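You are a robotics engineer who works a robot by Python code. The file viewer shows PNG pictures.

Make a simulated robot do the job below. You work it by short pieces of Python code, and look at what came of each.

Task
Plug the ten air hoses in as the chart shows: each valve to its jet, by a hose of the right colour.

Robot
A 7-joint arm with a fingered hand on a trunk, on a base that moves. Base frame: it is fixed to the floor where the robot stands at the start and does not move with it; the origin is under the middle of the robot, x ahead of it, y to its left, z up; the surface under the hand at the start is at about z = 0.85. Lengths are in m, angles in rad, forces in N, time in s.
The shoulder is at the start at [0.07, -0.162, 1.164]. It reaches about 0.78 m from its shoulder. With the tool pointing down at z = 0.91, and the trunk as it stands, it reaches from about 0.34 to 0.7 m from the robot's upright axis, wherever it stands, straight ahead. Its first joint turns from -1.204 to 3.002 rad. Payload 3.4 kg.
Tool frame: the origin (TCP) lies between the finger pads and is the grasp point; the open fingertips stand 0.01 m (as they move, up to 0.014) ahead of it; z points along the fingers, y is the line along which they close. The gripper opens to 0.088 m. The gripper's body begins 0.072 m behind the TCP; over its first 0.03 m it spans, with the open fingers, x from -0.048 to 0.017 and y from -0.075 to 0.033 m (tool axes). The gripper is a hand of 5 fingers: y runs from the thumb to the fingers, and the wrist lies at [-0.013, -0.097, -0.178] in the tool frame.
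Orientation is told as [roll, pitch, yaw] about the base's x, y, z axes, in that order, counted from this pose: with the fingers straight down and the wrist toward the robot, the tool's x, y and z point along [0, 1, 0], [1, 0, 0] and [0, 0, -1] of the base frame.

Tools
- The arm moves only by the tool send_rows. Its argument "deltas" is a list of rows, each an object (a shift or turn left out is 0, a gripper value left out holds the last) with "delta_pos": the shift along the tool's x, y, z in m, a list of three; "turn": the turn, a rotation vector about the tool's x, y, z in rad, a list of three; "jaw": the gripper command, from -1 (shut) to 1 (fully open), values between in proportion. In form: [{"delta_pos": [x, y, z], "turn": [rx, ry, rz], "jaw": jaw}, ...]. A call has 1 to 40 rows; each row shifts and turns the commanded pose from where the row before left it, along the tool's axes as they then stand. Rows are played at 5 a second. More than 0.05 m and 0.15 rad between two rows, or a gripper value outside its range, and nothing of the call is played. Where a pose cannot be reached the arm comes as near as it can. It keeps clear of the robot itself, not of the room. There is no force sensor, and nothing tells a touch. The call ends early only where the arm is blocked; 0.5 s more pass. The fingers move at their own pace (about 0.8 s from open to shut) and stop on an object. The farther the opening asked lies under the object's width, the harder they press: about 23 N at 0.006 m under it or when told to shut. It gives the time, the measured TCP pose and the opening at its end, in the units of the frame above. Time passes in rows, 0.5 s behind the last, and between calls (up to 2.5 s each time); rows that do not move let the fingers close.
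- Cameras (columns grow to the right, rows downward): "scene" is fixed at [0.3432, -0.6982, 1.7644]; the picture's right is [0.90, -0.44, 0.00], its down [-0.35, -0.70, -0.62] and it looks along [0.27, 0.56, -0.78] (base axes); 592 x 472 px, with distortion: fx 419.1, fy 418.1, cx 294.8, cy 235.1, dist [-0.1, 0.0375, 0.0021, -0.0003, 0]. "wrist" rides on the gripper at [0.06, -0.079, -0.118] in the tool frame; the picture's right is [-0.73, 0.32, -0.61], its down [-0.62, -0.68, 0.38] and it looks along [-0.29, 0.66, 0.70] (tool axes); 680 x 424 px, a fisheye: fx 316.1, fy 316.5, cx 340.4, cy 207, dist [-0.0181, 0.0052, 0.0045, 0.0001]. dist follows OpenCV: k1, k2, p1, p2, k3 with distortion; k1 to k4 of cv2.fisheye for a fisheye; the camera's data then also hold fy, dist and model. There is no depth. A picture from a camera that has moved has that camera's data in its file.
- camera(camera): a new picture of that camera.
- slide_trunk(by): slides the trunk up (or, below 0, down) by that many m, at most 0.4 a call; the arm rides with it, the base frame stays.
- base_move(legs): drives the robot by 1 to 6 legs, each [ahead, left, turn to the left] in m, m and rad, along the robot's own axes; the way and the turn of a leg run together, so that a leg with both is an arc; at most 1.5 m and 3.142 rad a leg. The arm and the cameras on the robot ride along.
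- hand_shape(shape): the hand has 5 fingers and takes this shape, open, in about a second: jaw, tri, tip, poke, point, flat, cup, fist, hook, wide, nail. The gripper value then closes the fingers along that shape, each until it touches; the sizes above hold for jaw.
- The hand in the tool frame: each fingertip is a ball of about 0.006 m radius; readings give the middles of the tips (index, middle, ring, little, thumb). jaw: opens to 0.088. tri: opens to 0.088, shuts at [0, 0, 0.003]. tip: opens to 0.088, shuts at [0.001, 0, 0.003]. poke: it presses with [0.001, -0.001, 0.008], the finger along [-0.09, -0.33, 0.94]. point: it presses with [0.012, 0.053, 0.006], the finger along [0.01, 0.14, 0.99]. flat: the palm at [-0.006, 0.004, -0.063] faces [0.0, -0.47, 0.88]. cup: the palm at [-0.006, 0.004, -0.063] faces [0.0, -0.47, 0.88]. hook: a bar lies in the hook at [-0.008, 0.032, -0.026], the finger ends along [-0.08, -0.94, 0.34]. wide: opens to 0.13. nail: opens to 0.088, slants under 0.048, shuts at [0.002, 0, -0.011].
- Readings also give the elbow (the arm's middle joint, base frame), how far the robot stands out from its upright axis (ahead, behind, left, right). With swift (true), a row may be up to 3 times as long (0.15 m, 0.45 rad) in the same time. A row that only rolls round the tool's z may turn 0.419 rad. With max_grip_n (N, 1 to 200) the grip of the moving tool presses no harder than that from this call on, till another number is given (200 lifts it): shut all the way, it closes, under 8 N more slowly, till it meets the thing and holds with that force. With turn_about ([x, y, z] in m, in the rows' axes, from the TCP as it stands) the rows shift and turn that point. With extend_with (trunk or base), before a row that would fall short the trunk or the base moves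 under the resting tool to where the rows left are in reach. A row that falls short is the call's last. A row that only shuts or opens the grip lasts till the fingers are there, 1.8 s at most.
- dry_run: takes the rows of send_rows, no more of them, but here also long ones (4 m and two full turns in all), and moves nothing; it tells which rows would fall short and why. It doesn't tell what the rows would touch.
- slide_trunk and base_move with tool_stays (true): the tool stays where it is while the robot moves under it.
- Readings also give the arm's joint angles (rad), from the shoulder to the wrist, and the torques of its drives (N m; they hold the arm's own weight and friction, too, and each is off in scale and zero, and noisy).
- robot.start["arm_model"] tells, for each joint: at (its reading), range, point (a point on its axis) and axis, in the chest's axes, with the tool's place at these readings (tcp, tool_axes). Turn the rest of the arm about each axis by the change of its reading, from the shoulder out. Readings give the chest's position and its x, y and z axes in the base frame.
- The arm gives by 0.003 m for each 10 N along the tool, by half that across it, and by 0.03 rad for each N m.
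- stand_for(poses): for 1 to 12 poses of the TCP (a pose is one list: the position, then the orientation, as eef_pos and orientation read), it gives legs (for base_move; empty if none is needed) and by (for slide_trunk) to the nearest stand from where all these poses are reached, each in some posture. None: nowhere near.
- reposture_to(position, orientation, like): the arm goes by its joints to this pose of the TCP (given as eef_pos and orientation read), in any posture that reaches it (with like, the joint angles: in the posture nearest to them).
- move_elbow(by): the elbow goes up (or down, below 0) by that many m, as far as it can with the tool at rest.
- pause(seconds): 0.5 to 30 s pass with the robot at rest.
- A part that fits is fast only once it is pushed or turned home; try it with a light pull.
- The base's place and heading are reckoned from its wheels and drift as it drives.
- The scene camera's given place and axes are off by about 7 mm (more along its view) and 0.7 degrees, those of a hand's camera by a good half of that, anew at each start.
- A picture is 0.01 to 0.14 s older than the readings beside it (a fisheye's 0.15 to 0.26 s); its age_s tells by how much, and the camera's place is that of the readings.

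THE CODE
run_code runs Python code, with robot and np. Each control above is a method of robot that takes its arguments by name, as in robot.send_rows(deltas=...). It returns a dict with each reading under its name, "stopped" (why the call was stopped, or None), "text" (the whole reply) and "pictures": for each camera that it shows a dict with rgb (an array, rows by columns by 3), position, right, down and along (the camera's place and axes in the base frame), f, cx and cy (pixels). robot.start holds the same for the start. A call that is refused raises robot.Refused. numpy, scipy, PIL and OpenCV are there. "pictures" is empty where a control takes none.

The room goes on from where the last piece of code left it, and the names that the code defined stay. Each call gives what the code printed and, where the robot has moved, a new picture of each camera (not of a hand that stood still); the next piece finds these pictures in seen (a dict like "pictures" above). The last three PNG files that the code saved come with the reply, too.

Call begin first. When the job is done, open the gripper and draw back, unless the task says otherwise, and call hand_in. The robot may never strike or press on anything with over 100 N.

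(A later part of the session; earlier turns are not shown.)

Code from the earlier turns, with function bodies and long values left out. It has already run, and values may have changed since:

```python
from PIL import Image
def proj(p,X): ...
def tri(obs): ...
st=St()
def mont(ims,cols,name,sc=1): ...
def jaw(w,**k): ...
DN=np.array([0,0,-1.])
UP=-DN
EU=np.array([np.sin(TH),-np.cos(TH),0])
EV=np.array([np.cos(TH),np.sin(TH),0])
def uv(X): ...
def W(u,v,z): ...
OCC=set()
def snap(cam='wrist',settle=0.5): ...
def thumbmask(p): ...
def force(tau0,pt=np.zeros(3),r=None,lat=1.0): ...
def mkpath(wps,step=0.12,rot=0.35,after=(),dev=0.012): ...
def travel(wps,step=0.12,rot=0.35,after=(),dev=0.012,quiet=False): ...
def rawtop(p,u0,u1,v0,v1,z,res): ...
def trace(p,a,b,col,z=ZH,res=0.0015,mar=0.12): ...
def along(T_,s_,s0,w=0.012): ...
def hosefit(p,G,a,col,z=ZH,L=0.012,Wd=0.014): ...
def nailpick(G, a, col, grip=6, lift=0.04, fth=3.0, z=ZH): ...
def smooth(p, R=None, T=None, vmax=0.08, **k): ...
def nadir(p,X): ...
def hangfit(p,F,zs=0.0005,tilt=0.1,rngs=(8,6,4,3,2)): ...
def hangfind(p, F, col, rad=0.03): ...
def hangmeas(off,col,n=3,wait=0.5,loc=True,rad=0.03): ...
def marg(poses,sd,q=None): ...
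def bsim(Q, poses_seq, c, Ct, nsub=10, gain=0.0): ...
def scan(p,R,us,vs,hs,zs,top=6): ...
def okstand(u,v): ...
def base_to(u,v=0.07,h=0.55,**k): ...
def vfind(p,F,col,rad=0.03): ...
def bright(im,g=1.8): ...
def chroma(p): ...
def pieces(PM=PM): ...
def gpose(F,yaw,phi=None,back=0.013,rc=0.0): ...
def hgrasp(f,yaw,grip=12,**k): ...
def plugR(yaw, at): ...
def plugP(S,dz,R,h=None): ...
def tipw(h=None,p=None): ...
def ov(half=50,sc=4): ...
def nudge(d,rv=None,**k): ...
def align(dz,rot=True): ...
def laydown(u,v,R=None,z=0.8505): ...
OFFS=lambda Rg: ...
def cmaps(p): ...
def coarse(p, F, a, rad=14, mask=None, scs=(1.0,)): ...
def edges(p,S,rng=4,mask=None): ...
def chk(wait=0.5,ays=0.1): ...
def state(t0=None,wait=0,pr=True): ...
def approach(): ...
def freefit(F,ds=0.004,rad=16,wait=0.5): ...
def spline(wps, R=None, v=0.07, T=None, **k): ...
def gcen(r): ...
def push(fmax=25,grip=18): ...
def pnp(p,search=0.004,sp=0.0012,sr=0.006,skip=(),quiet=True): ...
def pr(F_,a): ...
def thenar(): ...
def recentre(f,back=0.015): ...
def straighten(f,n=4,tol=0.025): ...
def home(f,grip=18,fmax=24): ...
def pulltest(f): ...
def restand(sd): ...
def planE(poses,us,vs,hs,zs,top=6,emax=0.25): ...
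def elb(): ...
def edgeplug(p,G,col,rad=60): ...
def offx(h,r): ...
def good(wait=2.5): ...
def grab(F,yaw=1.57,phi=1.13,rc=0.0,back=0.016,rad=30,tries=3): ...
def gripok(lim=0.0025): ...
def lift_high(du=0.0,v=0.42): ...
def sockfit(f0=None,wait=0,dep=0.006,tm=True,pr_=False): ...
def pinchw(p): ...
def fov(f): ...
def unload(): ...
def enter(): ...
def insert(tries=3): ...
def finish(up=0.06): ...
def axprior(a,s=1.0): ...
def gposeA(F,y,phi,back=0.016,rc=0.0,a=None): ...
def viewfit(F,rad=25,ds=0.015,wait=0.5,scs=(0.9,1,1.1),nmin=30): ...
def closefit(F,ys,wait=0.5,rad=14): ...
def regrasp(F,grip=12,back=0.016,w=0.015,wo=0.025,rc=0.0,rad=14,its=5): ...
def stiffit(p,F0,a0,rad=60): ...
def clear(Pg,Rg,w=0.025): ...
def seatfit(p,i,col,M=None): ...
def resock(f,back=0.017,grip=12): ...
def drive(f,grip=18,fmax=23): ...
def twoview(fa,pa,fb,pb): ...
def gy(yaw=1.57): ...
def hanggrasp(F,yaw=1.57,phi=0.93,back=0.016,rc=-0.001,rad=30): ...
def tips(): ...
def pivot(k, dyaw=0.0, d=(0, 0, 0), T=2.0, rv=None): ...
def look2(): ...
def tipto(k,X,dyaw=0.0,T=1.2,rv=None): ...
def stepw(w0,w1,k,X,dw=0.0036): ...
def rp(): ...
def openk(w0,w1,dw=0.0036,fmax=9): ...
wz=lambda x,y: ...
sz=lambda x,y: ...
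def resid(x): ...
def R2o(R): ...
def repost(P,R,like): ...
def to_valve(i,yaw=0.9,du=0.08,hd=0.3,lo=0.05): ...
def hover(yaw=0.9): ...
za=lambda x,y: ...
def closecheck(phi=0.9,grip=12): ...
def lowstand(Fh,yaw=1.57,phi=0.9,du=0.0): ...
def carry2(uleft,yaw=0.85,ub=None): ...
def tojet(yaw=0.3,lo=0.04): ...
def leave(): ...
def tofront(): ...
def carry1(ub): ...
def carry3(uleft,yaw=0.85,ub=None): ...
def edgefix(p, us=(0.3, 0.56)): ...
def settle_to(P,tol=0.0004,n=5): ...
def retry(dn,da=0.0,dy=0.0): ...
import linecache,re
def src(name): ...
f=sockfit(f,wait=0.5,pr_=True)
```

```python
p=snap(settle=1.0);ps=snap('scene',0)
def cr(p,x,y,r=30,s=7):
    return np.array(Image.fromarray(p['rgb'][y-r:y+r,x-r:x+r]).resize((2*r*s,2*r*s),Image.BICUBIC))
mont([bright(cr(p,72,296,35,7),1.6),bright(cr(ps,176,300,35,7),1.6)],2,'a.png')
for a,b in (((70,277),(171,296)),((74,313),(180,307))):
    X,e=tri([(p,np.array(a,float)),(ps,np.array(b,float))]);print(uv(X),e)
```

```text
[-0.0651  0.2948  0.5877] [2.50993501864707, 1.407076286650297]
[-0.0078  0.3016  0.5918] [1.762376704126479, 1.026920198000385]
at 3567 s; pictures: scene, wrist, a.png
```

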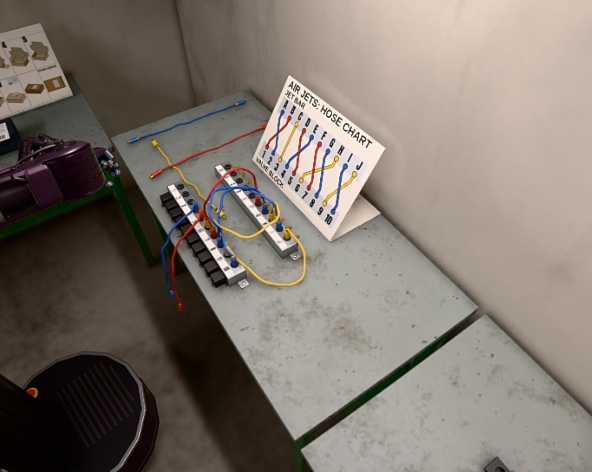

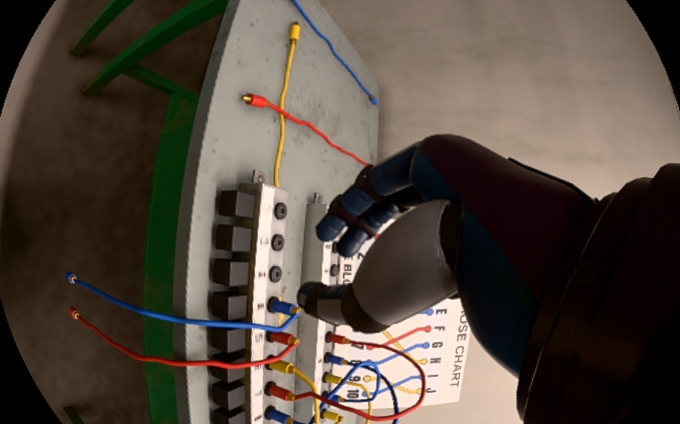

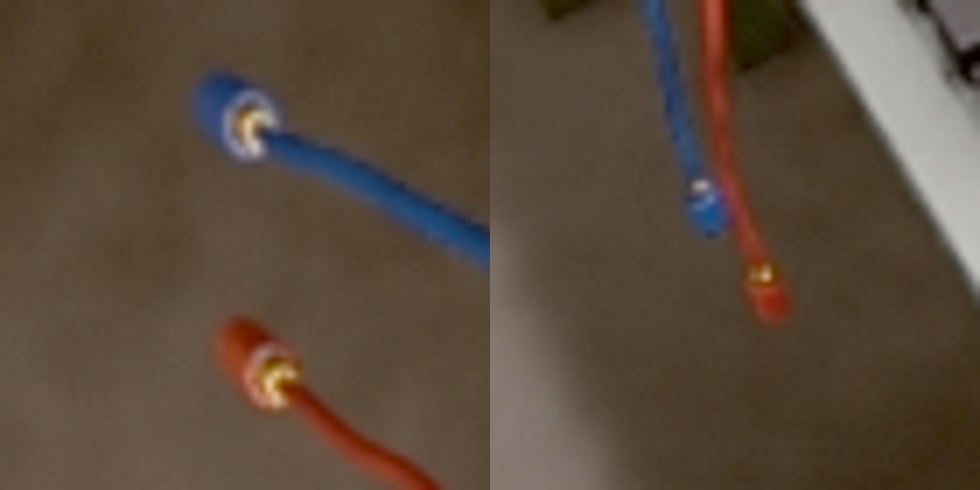

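```python
st.col='b';st.si=14;st.ax=DN.copy();st.axs=0.01;st.tol=0.0008
f=lowstand(W(-0.066,0.296,0.576),1.57,0.9,-0.02)
```

```text
base u,v,h [-0.024 -0.22   0.305] stop None
base u,v,h [-0.088 -0.272  0.151] stop None
[-0.0665  0.188   0.7121] [0.242 0.061 1.016]
t 3580.1 uvz [-0.0644  0.2267  0.6907] err [ 2.6 -1.2 -0.8] w 0.028 q [ 1.4   0.6  -2.19  1.82 -0.13 -0.41  0.72]
[0.226 0.063 1.002]
view [-0.0621  0.294   0.5856] axis [ 0.  0. -1.] n 62 0.16 bias 0.39 sc 0.79
at 3581 s; pictures: scene, wrist, a.png
```

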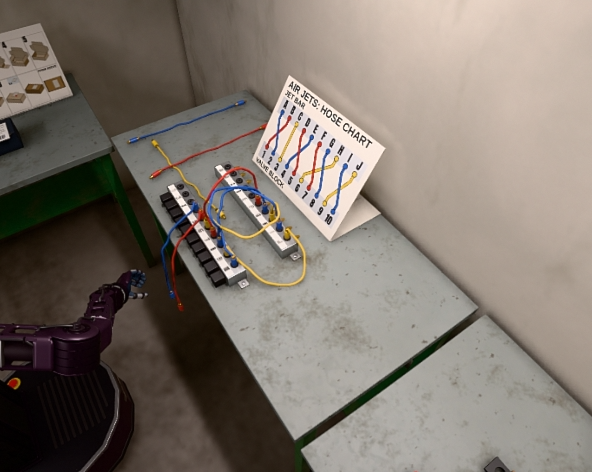

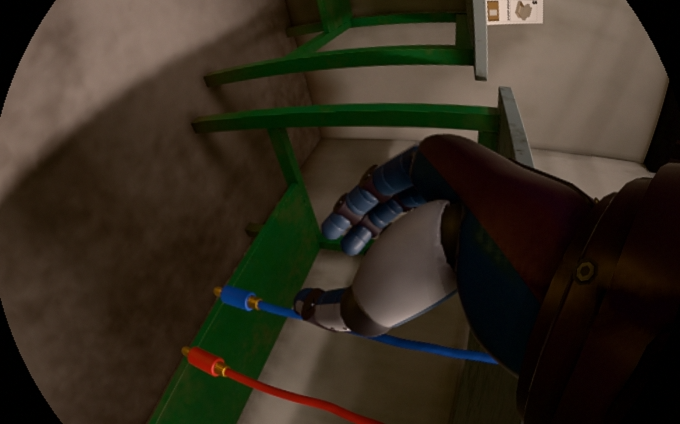

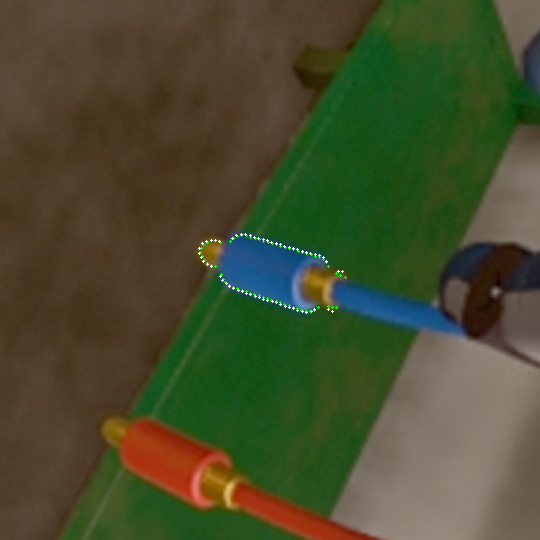

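```python
print(grab(f['F'],1.57,0.95,rc=-0.001,tries=1));print(st.r['fingertips'])
```

```text
view [-0.0638  0.296   0.5836] axis [ 0. -0. -1.] n 91 0.16 bias 0.44 sc 1.03
view [-0.0594  0.2935  0.5853] axis [-0.  0. -1.] n 80 0.24 bias 0.47 sc 0.91
tri [-0.0636  0.2983  0.5817] [ 0.  0. -1.] clear 25
view [-0.0637  0.2956  0.5819] axis [ 0. -0. -1.] n 76 0.29 bias 0.64 sc 0.91
narrow err across -4.0 along 2.2 phi 54 axis [ 0.02 -0.   -1.  ] 74 0.21 0.65 0.69
   free y 3.8 88
narrow err across 2.3 along 0.6 phi 54 axis [-0.   -0.03 -1.  ] 82 0.31 0.69 0.88
   free y -0.5 93
narrow err across -0.5 along 0.0 phi 54 axis [ 0.03 -0.02 -1.  ] 73 0.37 0.66 0.74
inhand tip [15.2 -1.  26.5] ay -0.107 phi 57.7 back 16.5 off [ 0.9 -0.1 -0.6] n 70 rms 0.3 w 0.0071
inhand tip [14.2 -0.7 27. ] ay -0.095 phi 60.0 back 16.4 off [ 0.9 -0.1 -0.5] n 67 rms 0.21 w 0.0071
GOOD off 1.0 1.0 dy 1.2 w 0.0071
True
[[0.0047, 0.0125, 0.0038], [-0.0085, 0.0113, 0.0027], [-0.0227, 0.0049, 0.0003], [-0.0356, 0.0064, -0.0101], [0.0, -0.0096, 0.0024]]
at 3610 s; pictures: scene, wrist, b.png, a.png
```

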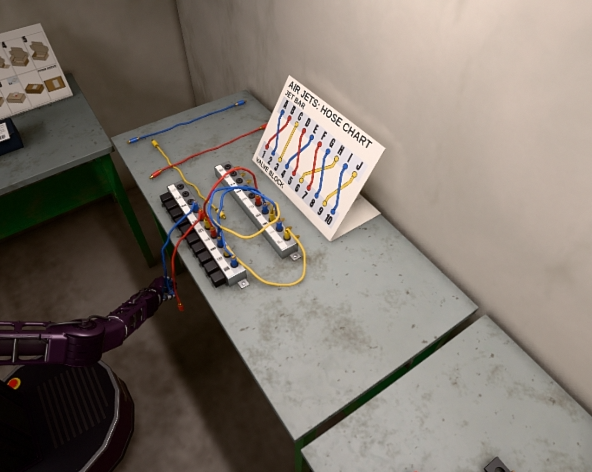

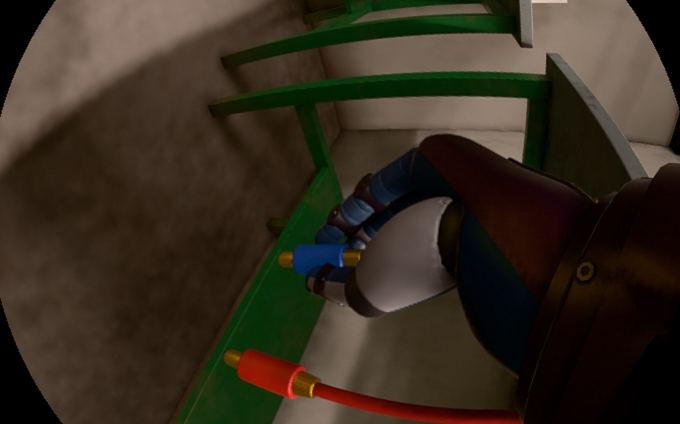

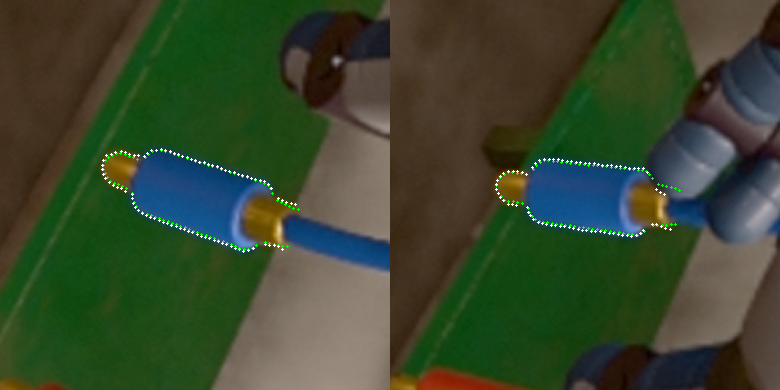

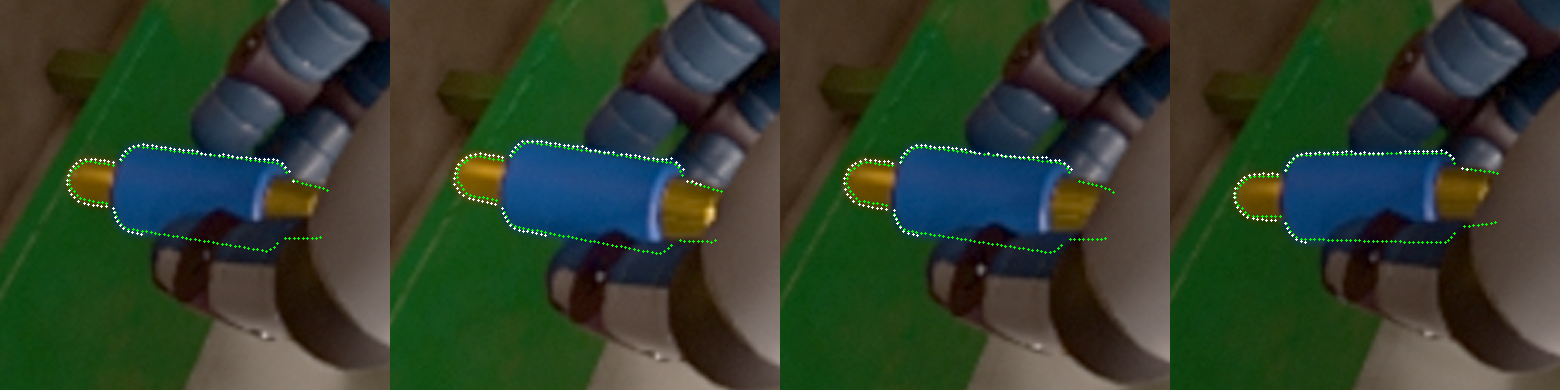

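```python
carry1(-0.08);carry3(-0.19);print(np.array(st.r['fingertips'])[[0,1,4]].tolist())
```

```text
inhand tip [ 9.6 -1.3 28.8] ay -0.112 phi 69.6 back 15.9 off [ 0.9  0.  -0.3] n 59 rms 0.41 w 0.0059
inhand tip [11.2 -1.4 28. ] ay -0.115 phi 65.6 back 15.8 off [ 1.1 -0.  -0.5] n 66 rms 0.41 w 0.0059
base u,v,h [-0.077 -0.247  0.147] stop None
inhand tip [11.3 -0.9 29.1] ay -0.127 phi 64.6 back 16.7 off [ 0.  0. -0.] n 68 rms 0.36 w 0.0058
[-0.0851  0.278   1.0492]
inhand tip [12.8 -0.7 28.3] ay -0.126 phi 61.3 back 17.3 off [-0.1  0.   0. ] n 70 rms 0.28 w 0.0069
base u,v,h [-0.105 -0.085  0.225] stop None
[1.791, 0.318, -2.005, 1.991, 0.651, -1.115, 1.161] [0.093 0.3   1.354]
inhand tip [12.6 -0.9 27.9] ay -0.115 phi 61.1 back 15.9 off [-0.4  0.   0.2] n 67 rms 0.42 w 0.0046
localize n 8 shift mm [0.3013 3.3723] rot 0.0049 rms mm 0.25
[[0.0057, 0.0127, 0.0052], [-0.0086, 0.0114, 0.0036], [0.0003, -0.0095, 0.002]]
at 3633 s; pictures: scene, wrist
```

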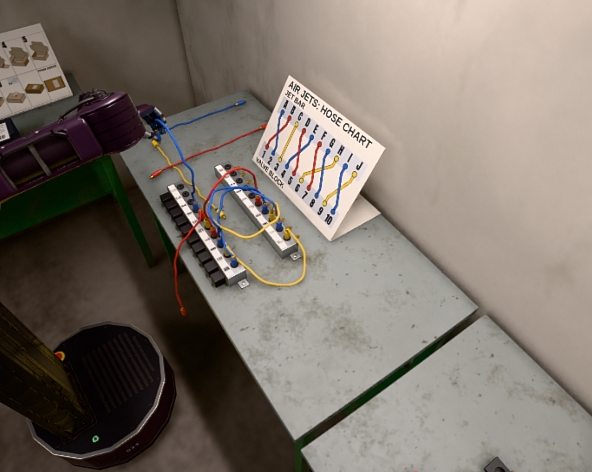

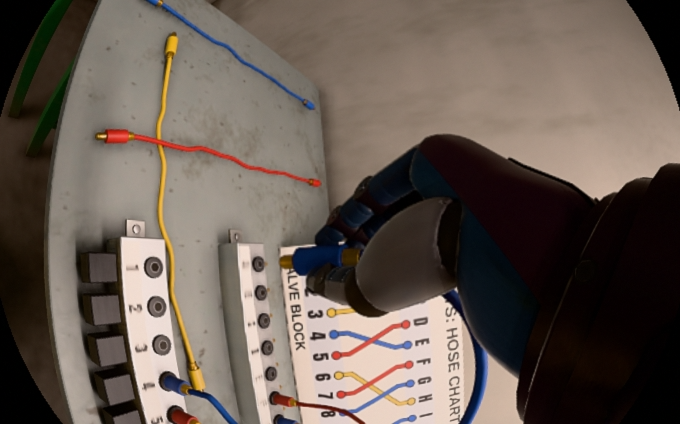

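```python
tojet(0.3);hover(0.3);state(wait=0.5)
```

```text
inhand tip [10.8 -0.8 29.1] ay -0.127 phi 65.0 back 16.6 off [ 0.3  0.  -0.1] n 67 rms 0.57 w 0.005
localize n 4 shift mm [-1.9686  0.395 ] rot 0.0016 rms mm 0.05
tip [-40.1  -0.   49.2] a [0.07 0.  ] tt [10.8 -0.9 29.1] phi 65 F [0. 0. 0.] z 79.8 w 0.005 n 68 0.53
[1.433, 0.124, -2.07, 0.932, 0.712, -0.913, 1.056] [0.033 0.301 1.245] 0.4
tip [-1.4  1.5 17.4] a [0.   0.02] tt [11.2 -0.7 29.6] phi 65 F [0. 0. 0.] z 48.8 w 0.0043 n 66 0.3
[1.37, 0.237, -2.046, 0.955, 0.618, -0.796, 1.11] 0.1 [[0.0057, 0.0127, 0.0052], [-0.0092, 0.0108, 0.0043], [0.0001, -0.0088, 0.0034]]
tip [-1.3  1.6 17.6] a [-0.    0.02] tt [11.2 -0.7 29.5] phi 65 F [0. 0. 0.] z 48.9 w 0.0043 n 65 0.31
at 3643 s; pictures: scene, wrist, a.png
```

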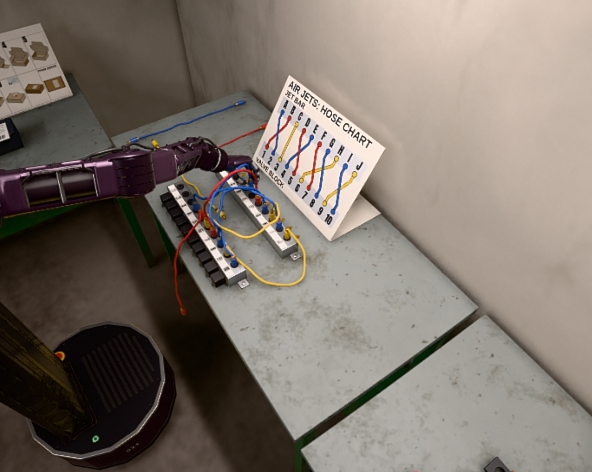

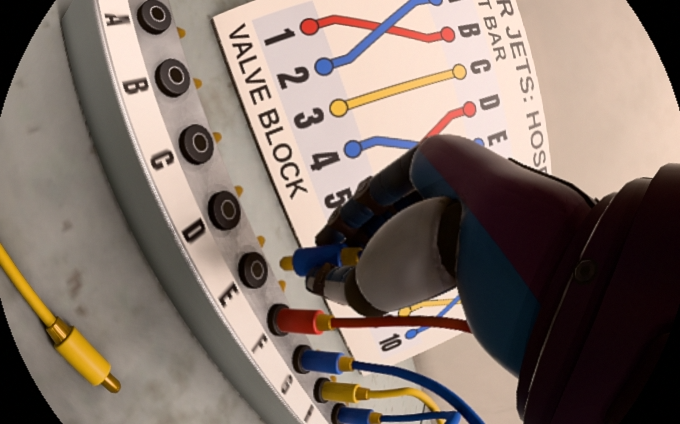

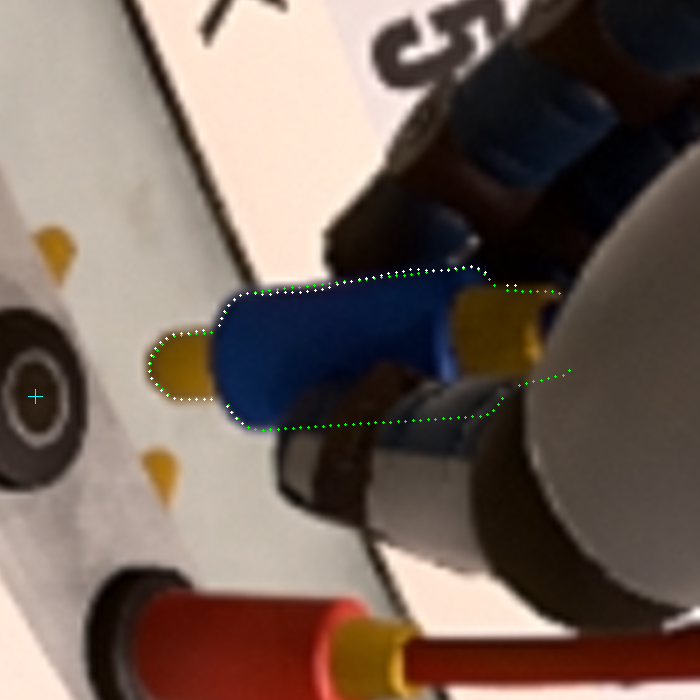

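```python
ok=insert();print(ok,st.r['grip_width'],np.array(st.r['fingertips'])[[0,1,4]].tolist())
```

```text
tip [0.1 0.5 6.2] a [-0.01 -0.  ] tt [11.2 -0.6 29.6] phi 65 F [0. 0. 0.] z 37.7 w 0.0055 n 64 0.54
tip [ 0.2 -0.2  3.9] a [-0.  0.] tt [11.2 -0.5 29.6] phi 65 F [0. 0. 0.] z 35.3 w 0.0055 n 66 0.57
in dep/dz/F -2.1/-2.6/0.3 1.2/0.7/-1.0 2.0/1.4/2.3 3.6/3.2/2.6 5.4/4.4/5.5 tip [ 4.1  5.9 -5.4]
home dep/F/zp/tilt/e 4.8/5/24.5/0.09/1.3 6.3/8/23.2/0.08/1.3 7.1/8/22.1/0.07/0.7 8.2/11/20.9/0.06/0.2 8.6/13/20.5/0.07/0.8 8.8/15/19.8/0.07/0.4 12.8/12/16.1/0.04/0.5 12.8/15/15.9/0.04/1.0 12.6/17/15.8/0.03/0.7
True 0.0066 [[0.0059, 0.0117, 0.0032], [-0.0097, 0.01, 0.0035], [-0.0003, -0.0079, 0.0017]]
at 3657 s; pictures: scene, wrist, a.png
```

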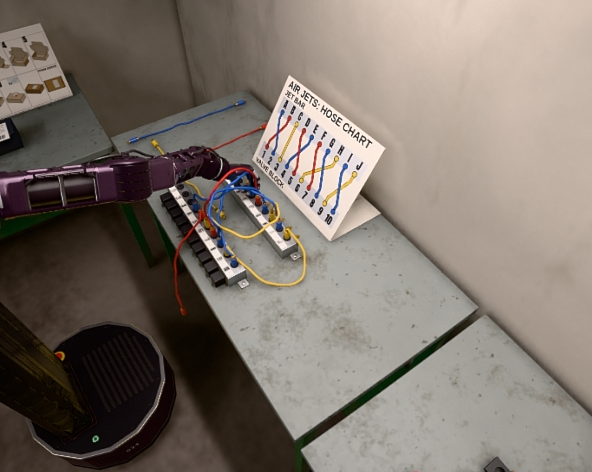

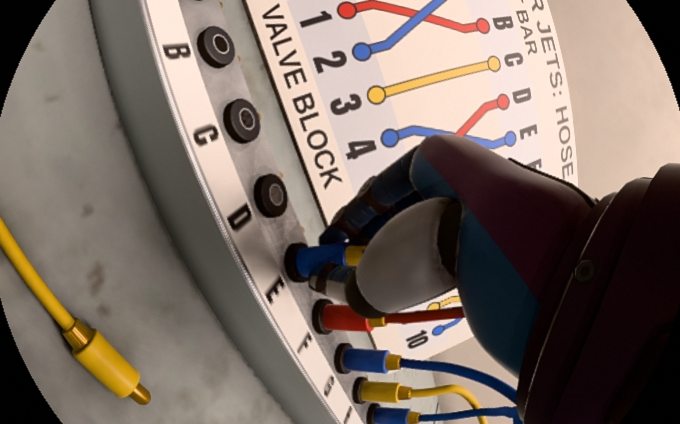

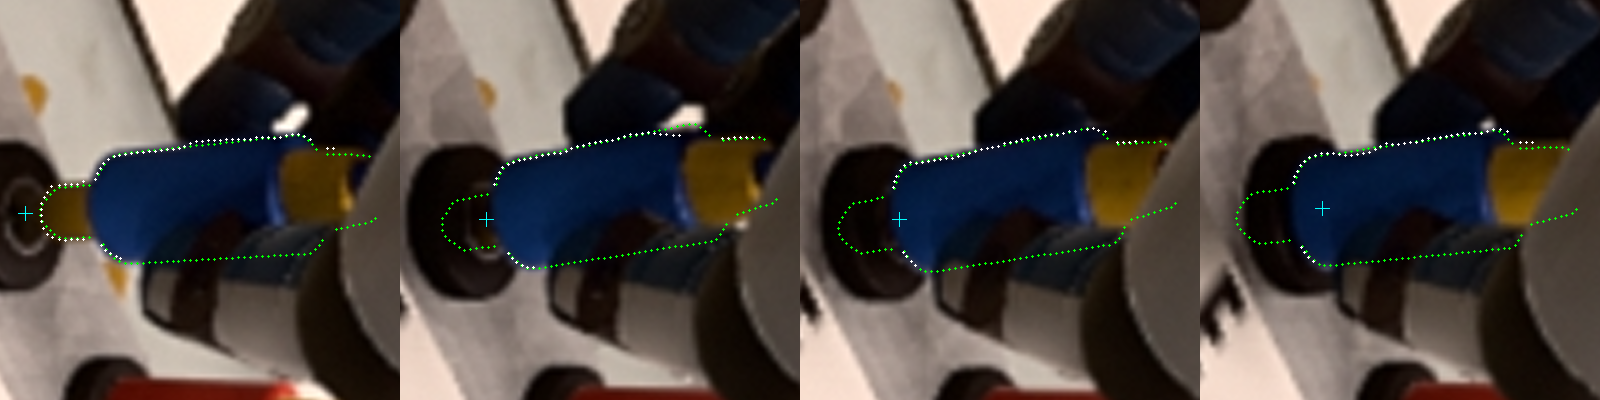

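```python
finish(0.022)
p=leave()
for i,c in ((14,'b'),(15,'r')):
    g=seatfit(p,i,c,thumbmask(p));print(i,round(g['gap'],1),np.round(uv(g['a'])[:2],3),g['n'],round(g['rms'],2))
print(OCC)
```

```text
pull -5.3 N, depth 12.6 -> 13.0
dep 13.0 axis [-0.02  -0.045] n 79 0.38 tcp [-1.5 -3.6 37.7]
14 -0.3 [-0.018  0.02 ] 46 0.67
15 -0.8 [-0.033  0.053] 48 0.96
{3, 4, 5, 6, 7, 8, 9, 14, 15, 16, 17, 18, 19}
at 3669 s; pictures: scene, wrist, b.png
```

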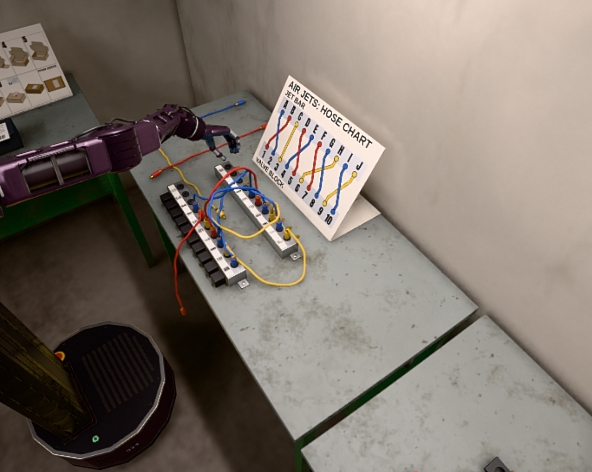

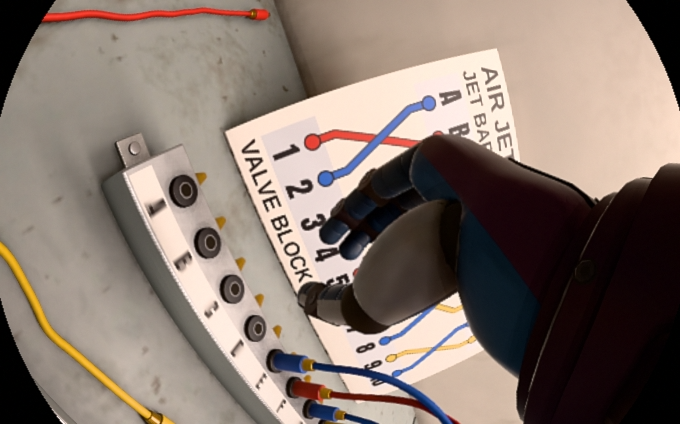

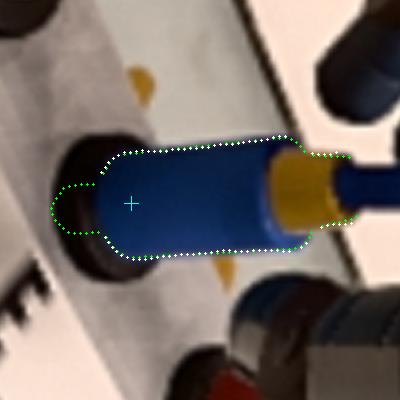

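```python
tofront();p=snap(settle=0.6);ps=snap('scene',0)
mont([bright(cr(ps,183,308,35,7),1.6)],1,'a.png');print(proj(p,W(0.01,0.30,0.59)))
```

```text
base u,v,h [-0.109 -0.197  0.226] stop None
[[ 72.8302 332.3937]]
at 3677 s; pictures: scene, wrist, a.png
```

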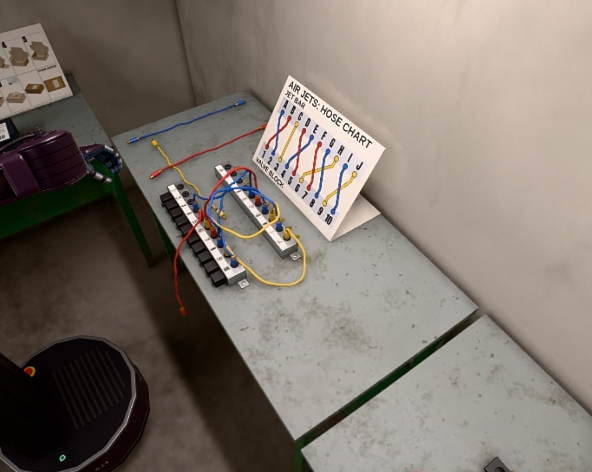

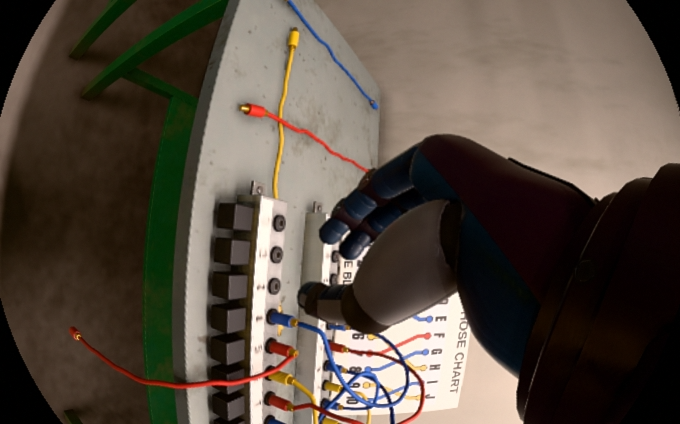

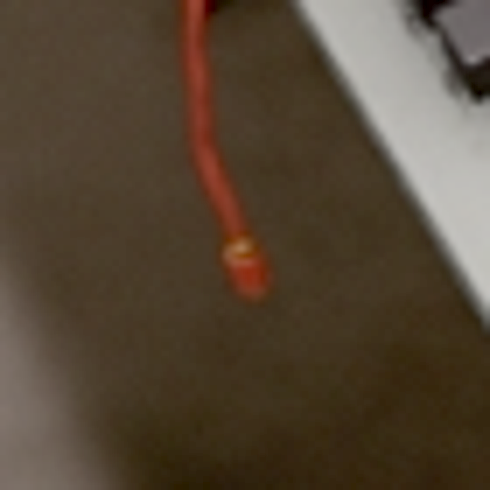

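```python
X,e=tri([(p,np.array((75,333.))),(ps,np.array((183.2,311.5)))]);print(uv(X),e)
st.col='r';st.si=13;st.ax=DN.copy();st.axs=0.01;st.tol=0.0008
f=lowstand(X+DN*0.01,1.57,0.9,-0.02)
```

```text
[0.0118 0.3023 0.5893] [1.0114873664879445, 0.6035553675641302]
base u,v,h [-0.109 -0.222  0.222] stop None
base u,v,h [-0.006 -0.271  0.158] stop None
[0.0115 0.1885 0.6991] [0.316 0.061 1.004]
t 3687.7 uvz [0.0114 0.2318 0.6951] err [1.  0.6 0.3] w 0.0306 q [ 1.43  0.59 -2.2   1.81 -0.11 -0.4   0.72]
[0.301 0.068 1.008]
view [0.0102 0.3049 0.5791] axis [ 0. -0. -1.] n 63 0.38 bias 0.09 sc 0.73
at 3689 s; pictures: scene, wrist, a.png
```

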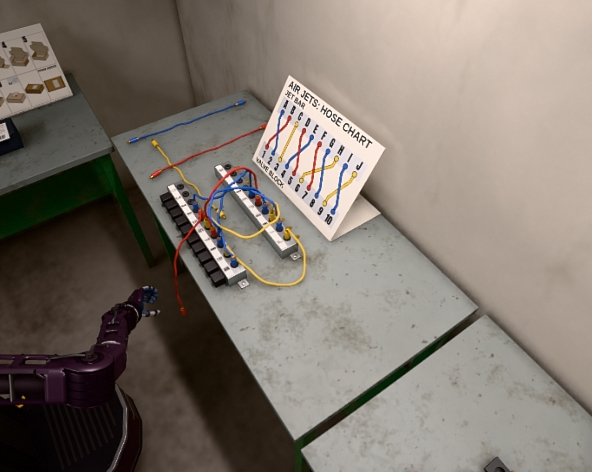

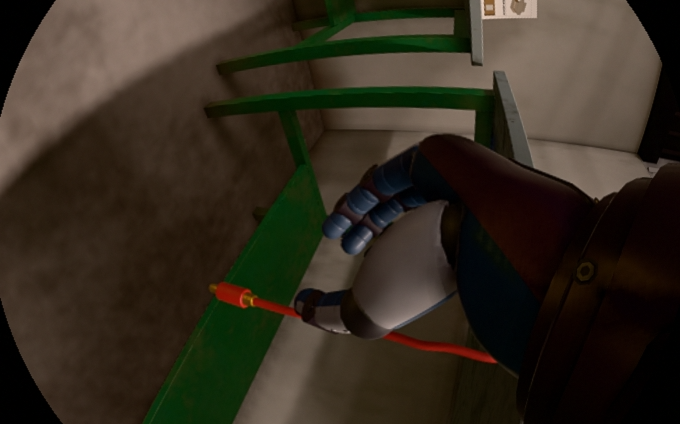

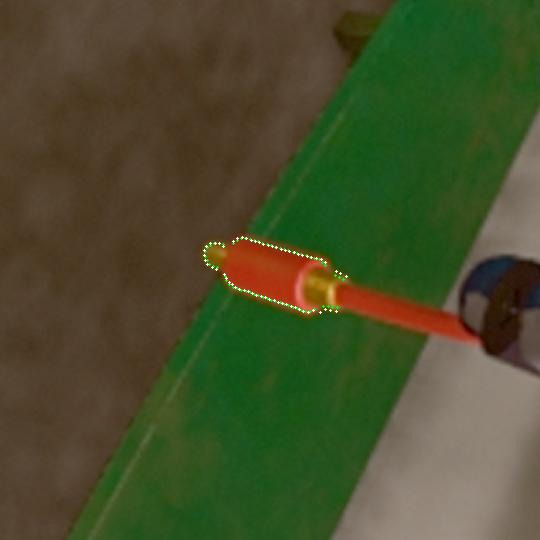

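```python
print(grab(f['F'],1.57,0.95,rc=0.0012,tries=1));print(st.r['fingertips'])
```

```text
view [0.0099 0.3049 0.5791] axis [ 0.   -0.01 -1.  ] n 94 0.36 bias 0.15 sc 0.99
view [0.0077 0.3061 0.5792] axis [-0.   -0.01 -1.  ] n 82 0.28 bias 0.19 sc 0.91
tri [0.0098 0.3037 0.5805] [ 0.  0. -1.] clear 21
view [0.0114 0.3029 0.5811] axis [ 0.01 -0.   -1.  ] n 62 0.35 bias 0.49 sc 0.7
narrow err across -0.8 along 0.4 phi 54 axis [ 0.01 -0.01 -1.  ] 76 0.54 0.37 0.74
inhand tip [14.2 -2.8 27.7] ay -0.111 phi 51.1 back 16.8 off [-2.9  0.   2.4] n 71 rms 0.4 w 0.0085
inhand tip [13.9 -3.4 27.5] ay -0.125 phi 51.8 back 16.9 off [-2.9  0.   2.3] n 75 rms 0.38 w 0.0078
POOR off -3.8 -3.7 dy -1.5 w 0.0078
False
[[0.004, 0.0082, 0.003], [-0.009, 0.0097, 0.003], [-0.0233, 0.0044, 0.0008], [-0.0347, 0.0053, -0.01], [0.0003, -0.0106, 0.0019]]
at 3704 s; pictures: scene, wrist, b.png, a.png
```

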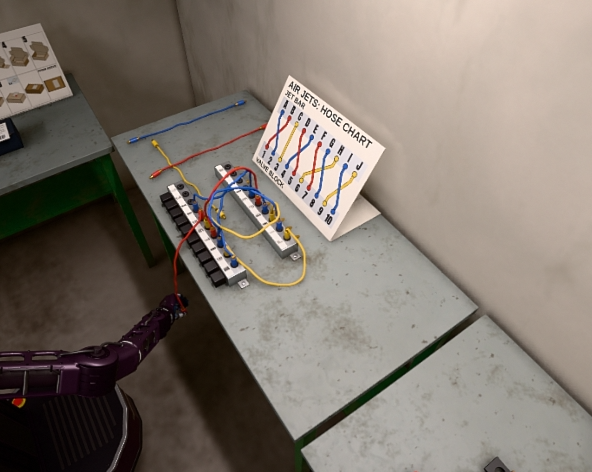

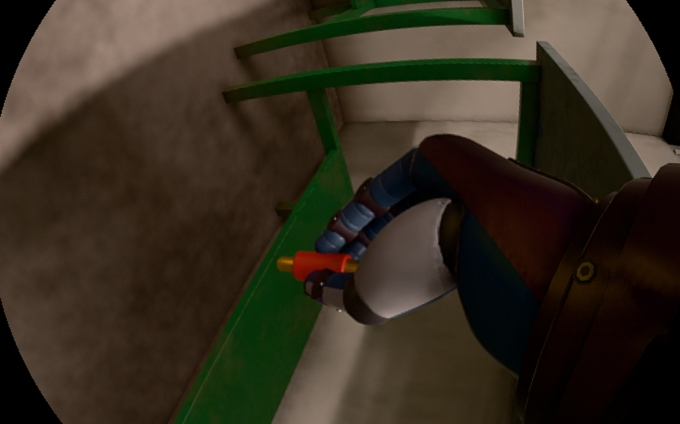

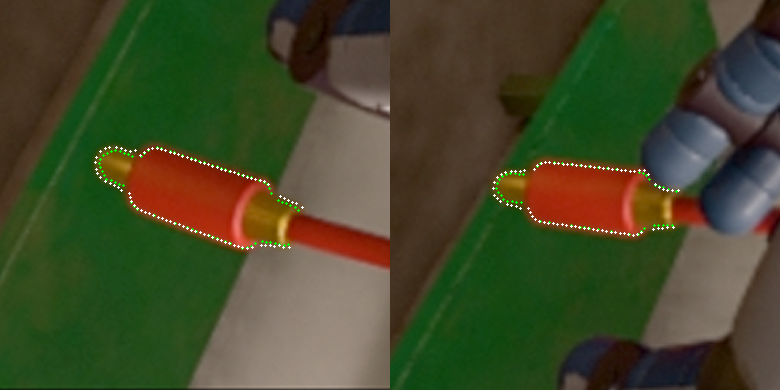

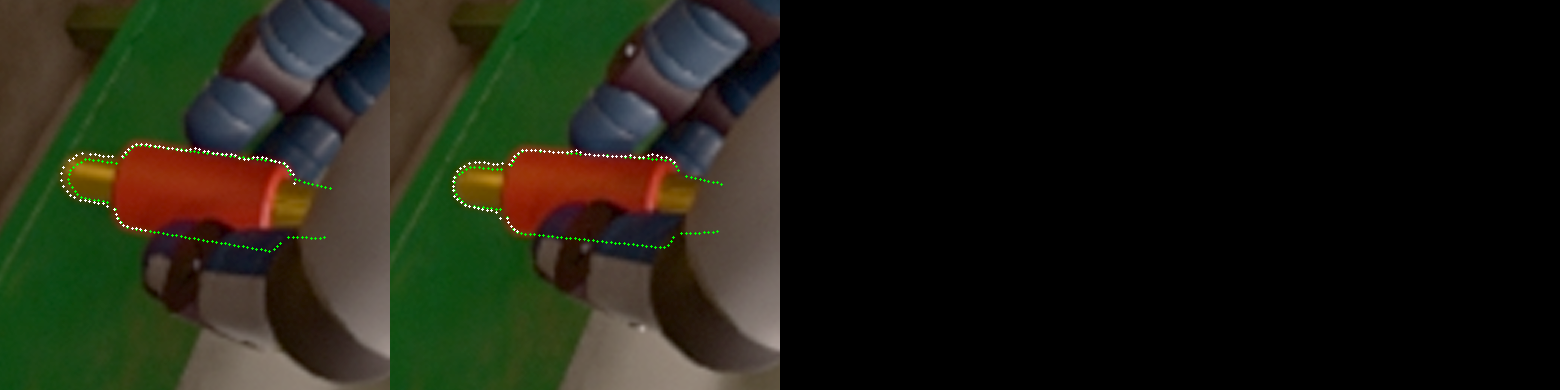

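```python
F=st.h['F'];jaw(0.025);regrasp(F,rc=-0.0008,its=7);print(good(),st.r['fingertips'])
```

```text
narrow err across -2.7 along 0.4 phi 54 axis [ 0.01 -0.01 -1.  ] 74 0.56 0.3 0.75
   free y 0.7 78
narrow err across -3.7 along 0.4 phi 54 axis [ 0.05  0.01 -1.  ] 71 0.7 0.45 0.69
   free y 6.2 99
narrow err across 0.6 along 1.3 phi 54 axis [ 0.   -0.02 -1.  ] 82 0.53 0.32 0.85
inhand tip [20.6 -3.5 21.6] ay -0.168 phi 49.5 back 17.2 off [ 3.1  0.  -2.7] n 87 rms 0.51 w 0.0093
inhand tip [21.  -3.  21.6] ay -0.145 phi 49.7 back 16.9 off [ 3.1  0.1 -2.6] n 86 rms 0.77 w 0.0095
POOR off 4.1 4.0 dy 4.1 w 0.0095
(np.False_, np.float64(0.004043445875994402), np.float64(0.0040999999999999995)) [[0.0048, 0.012, 0.0032], [-0.0095, 0.0079, 0.0017], [-0.0222, 0.0051, -0.0006], [-0.0346, 0.0055, -0.0102], [0.0008, -0.0095, 0.0018]]
at 3722 s; pictures: scene, wrist, a.png
```

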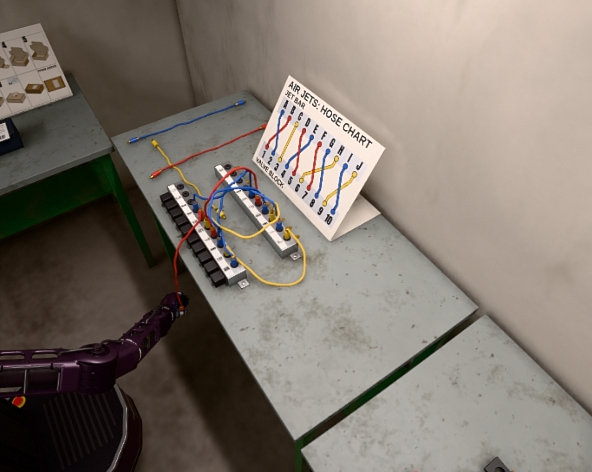

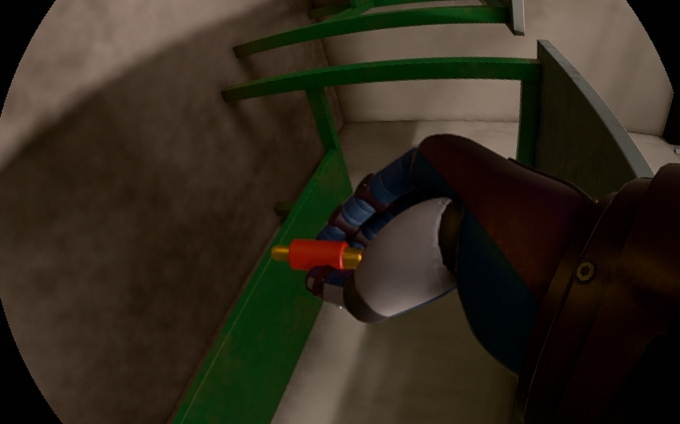

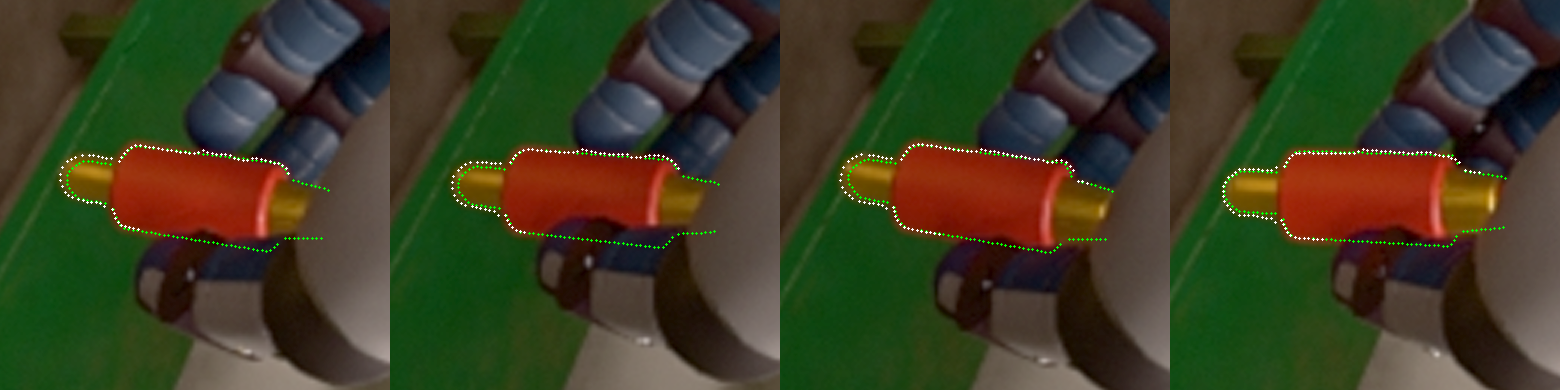

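```python
F=st.h['F'];jaw(0.025);st.tol=0.0006;regrasp(F,rc=0.0003,its=7);print(good(),st.r['fingertips'])
```

```text
narrow err across 2.0 along 1.6 phi 54 axis [ 0.   -0.02 -1.  ] 84 0.51 0.31 0.93
   free y 0.4 106
narrow err across 2.3 along -0.1 phi 54 axis [ 0.01 -0.02 -1.  ] 78 0.62 0.37 0.81
   free y 0.0 92
narrow err across -0.1 along -0.3 phi 54 axis [ 0.03  0.   -1.  ] 71 0.47 0.42 0.71
inhand tip [16.7 -2.8 24.1] ay -0.172 phi 49.9 back 16.7 off [-0.3  0.1  0.3] n 79 rms 0.48 w 0.0113
inhand tip [16.6 -1.3 25.3] ay -0.108 phi 51.2 back 16.9 off [-0.8  0.1  0.7] n 76 rms 0.49 w 0.0103
GOOD off -0.4 -1.0 dy 1.2 w 0.0103
(True, np.float64(-0.001046010672203183), np.float64(0.0011999999999999997)) [[0.0041, 0.0123, 0.0029], [-0.0085, 0.0111, 0.0014], [-0.0229, 0.0066, -0.0003], [-0.0359, 0.0087, -0.0098], [0.0006, -0.0101, 0.002]]
at 3739 s; pictures: scene, wrist, a.png
```

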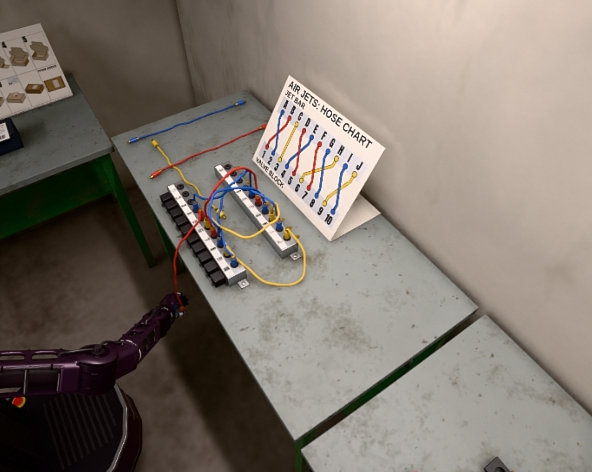

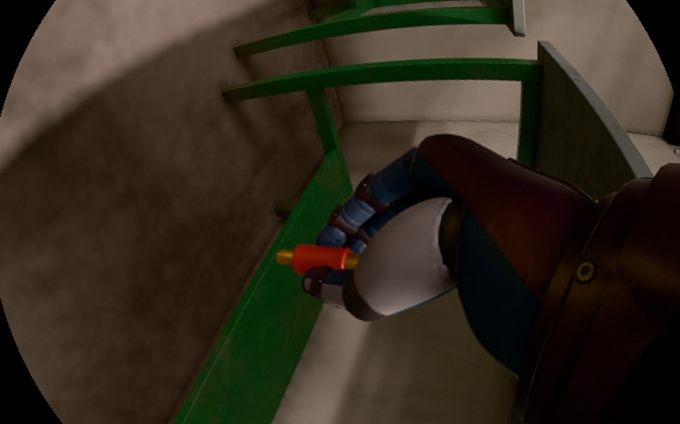

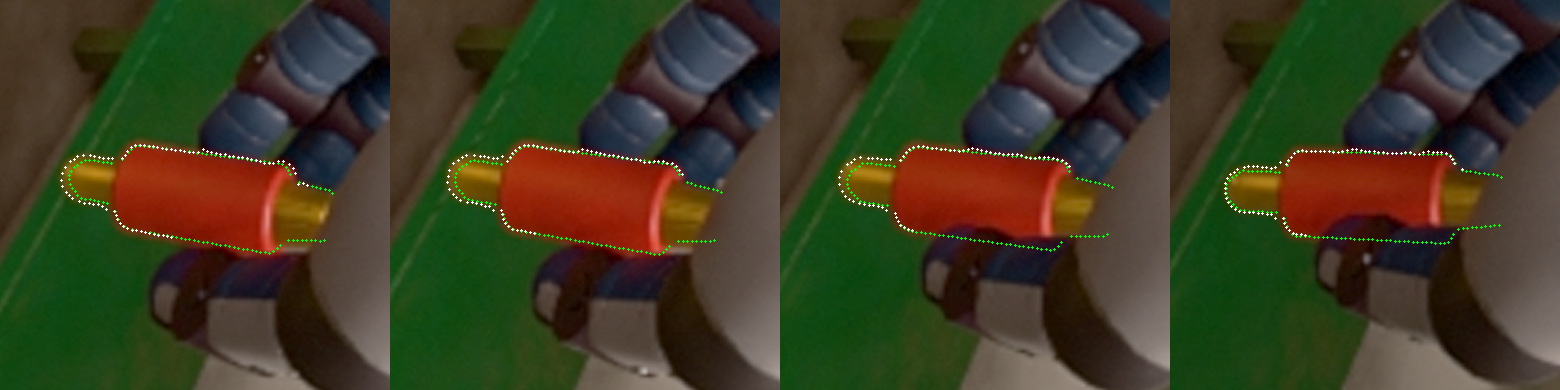

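```python
carry1(-0.10);carry3(-0.18);print(np.array(st.r['fingertips'])[[0,1,4]].tolist())
```

```text
inhand tip [15.3 -1.8 26.2] ay -0.103 phi 55.5 back 16.4 off [-0.3 -0.1  0.2] n 71 rms 0.24 w 0.0098
inhand tip [12.5 -2.1 28.2] ay -0.121 phi 62.3 back 16.4 off [ 0.4 -0.1 -0.2] n 71 rms 0.51 w 0.0052
base u,v,h [-0.103 -0.249  0.153] stop None
inhand tip [11.8 -2.3 28. ] ay -0.133 phi 63.7 back 15.9 off [ 0.6 -0.  -0.3] n 66 rms 0.39 w 0.0051
[-0.1167  0.2763  1.0473]
inhand tip [11.8 -2.  28.3] ay -0.114 phi 63.8 back 16.0 off [ 0.7 -0.1 -0.4] n 70 rms 0.33 w 0.0039
base u,v,h [-0.142 -0.08   0.217] stop None
[1.639, 0.51, -1.869, 2.087, 0.559, -1.187, 0.998] [0.117 0.293 1.319]
inhand tip [12.1 -1.4 28.4] ay -0.106 phi 65.0 back 15.9 off [ 1.   0.  -0.4] n 69 rms 0.5 w 0.0041
localize n 7 shift mm [3.0361 2.5239] rot 0.0015 rms mm 0.12
[[0.0063, 0.0121, 0.0049], [-0.009, 0.0096, 0.004], [-0.0001, -0.0097, 0.0024]]
at 3760 s; pictures: scene, wrist
```

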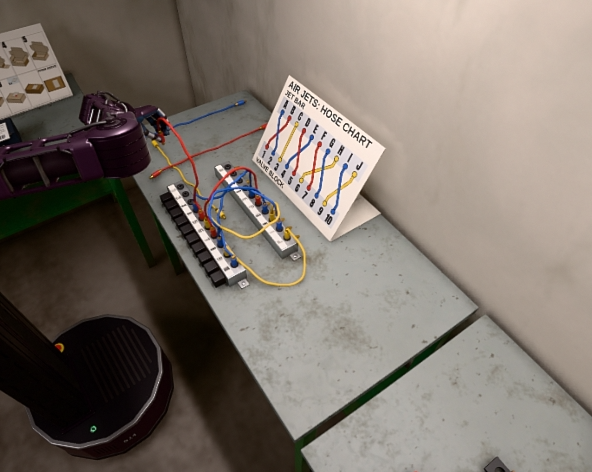

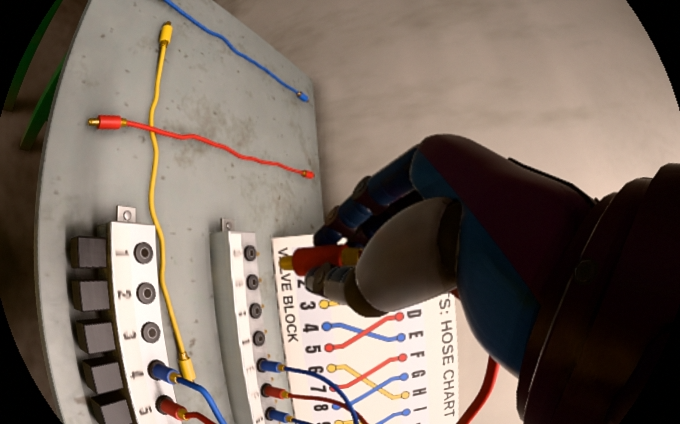

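```python
tojet(0.3);hover(0.3);state(wait=0.5)
```

```text
inhand tip [11.2 -1.3 28.8] ay -0.109 phi 66.7 back 16.4 off [ 0.3  0.  -0.1] n 68 rms 0.48 w 0.0041
localize n 3 shift mm [-1.0037  0.1564] rot 0.0009 rms mm 0.16
tip [-40.1   0.6  47.8] a [0.03 0.01] tt [11.1 -1.2 29. ] phi 67 F [0. 0. 0.] z 78.8 w 0.0041 n 69 0.56
[1.333, 0.168, -1.862, 0.922, 0.616, -0.909, 0.963] [0.013 0.301 1.232] 0.5
tip [ 1.9  2.  16.6] a [0.03 0.04] tt [10.3 -0.4 29.7] phi 69 F [0. 0. 0.] z 47.8 w 0.005 n 67 0.44
[1.271, 0.255, -1.845, 0.916, 0.565, -0.803, 0.969] 1.0 [[0.0052, 0.0122, 0.0052], [-0.0087, 0.0087, 0.0026], [0.0005, -0.0092, 0.0032]]
tip [ 1.8  2.1 16.6] a [0.03 0.04] tt [10.3 -0.5 29.8] phi 69 F [0. 0. 0.] z 47.9 w 0.0043 n 71 0.4
at 3769 s; pictures: scene, wrist, a.png
```

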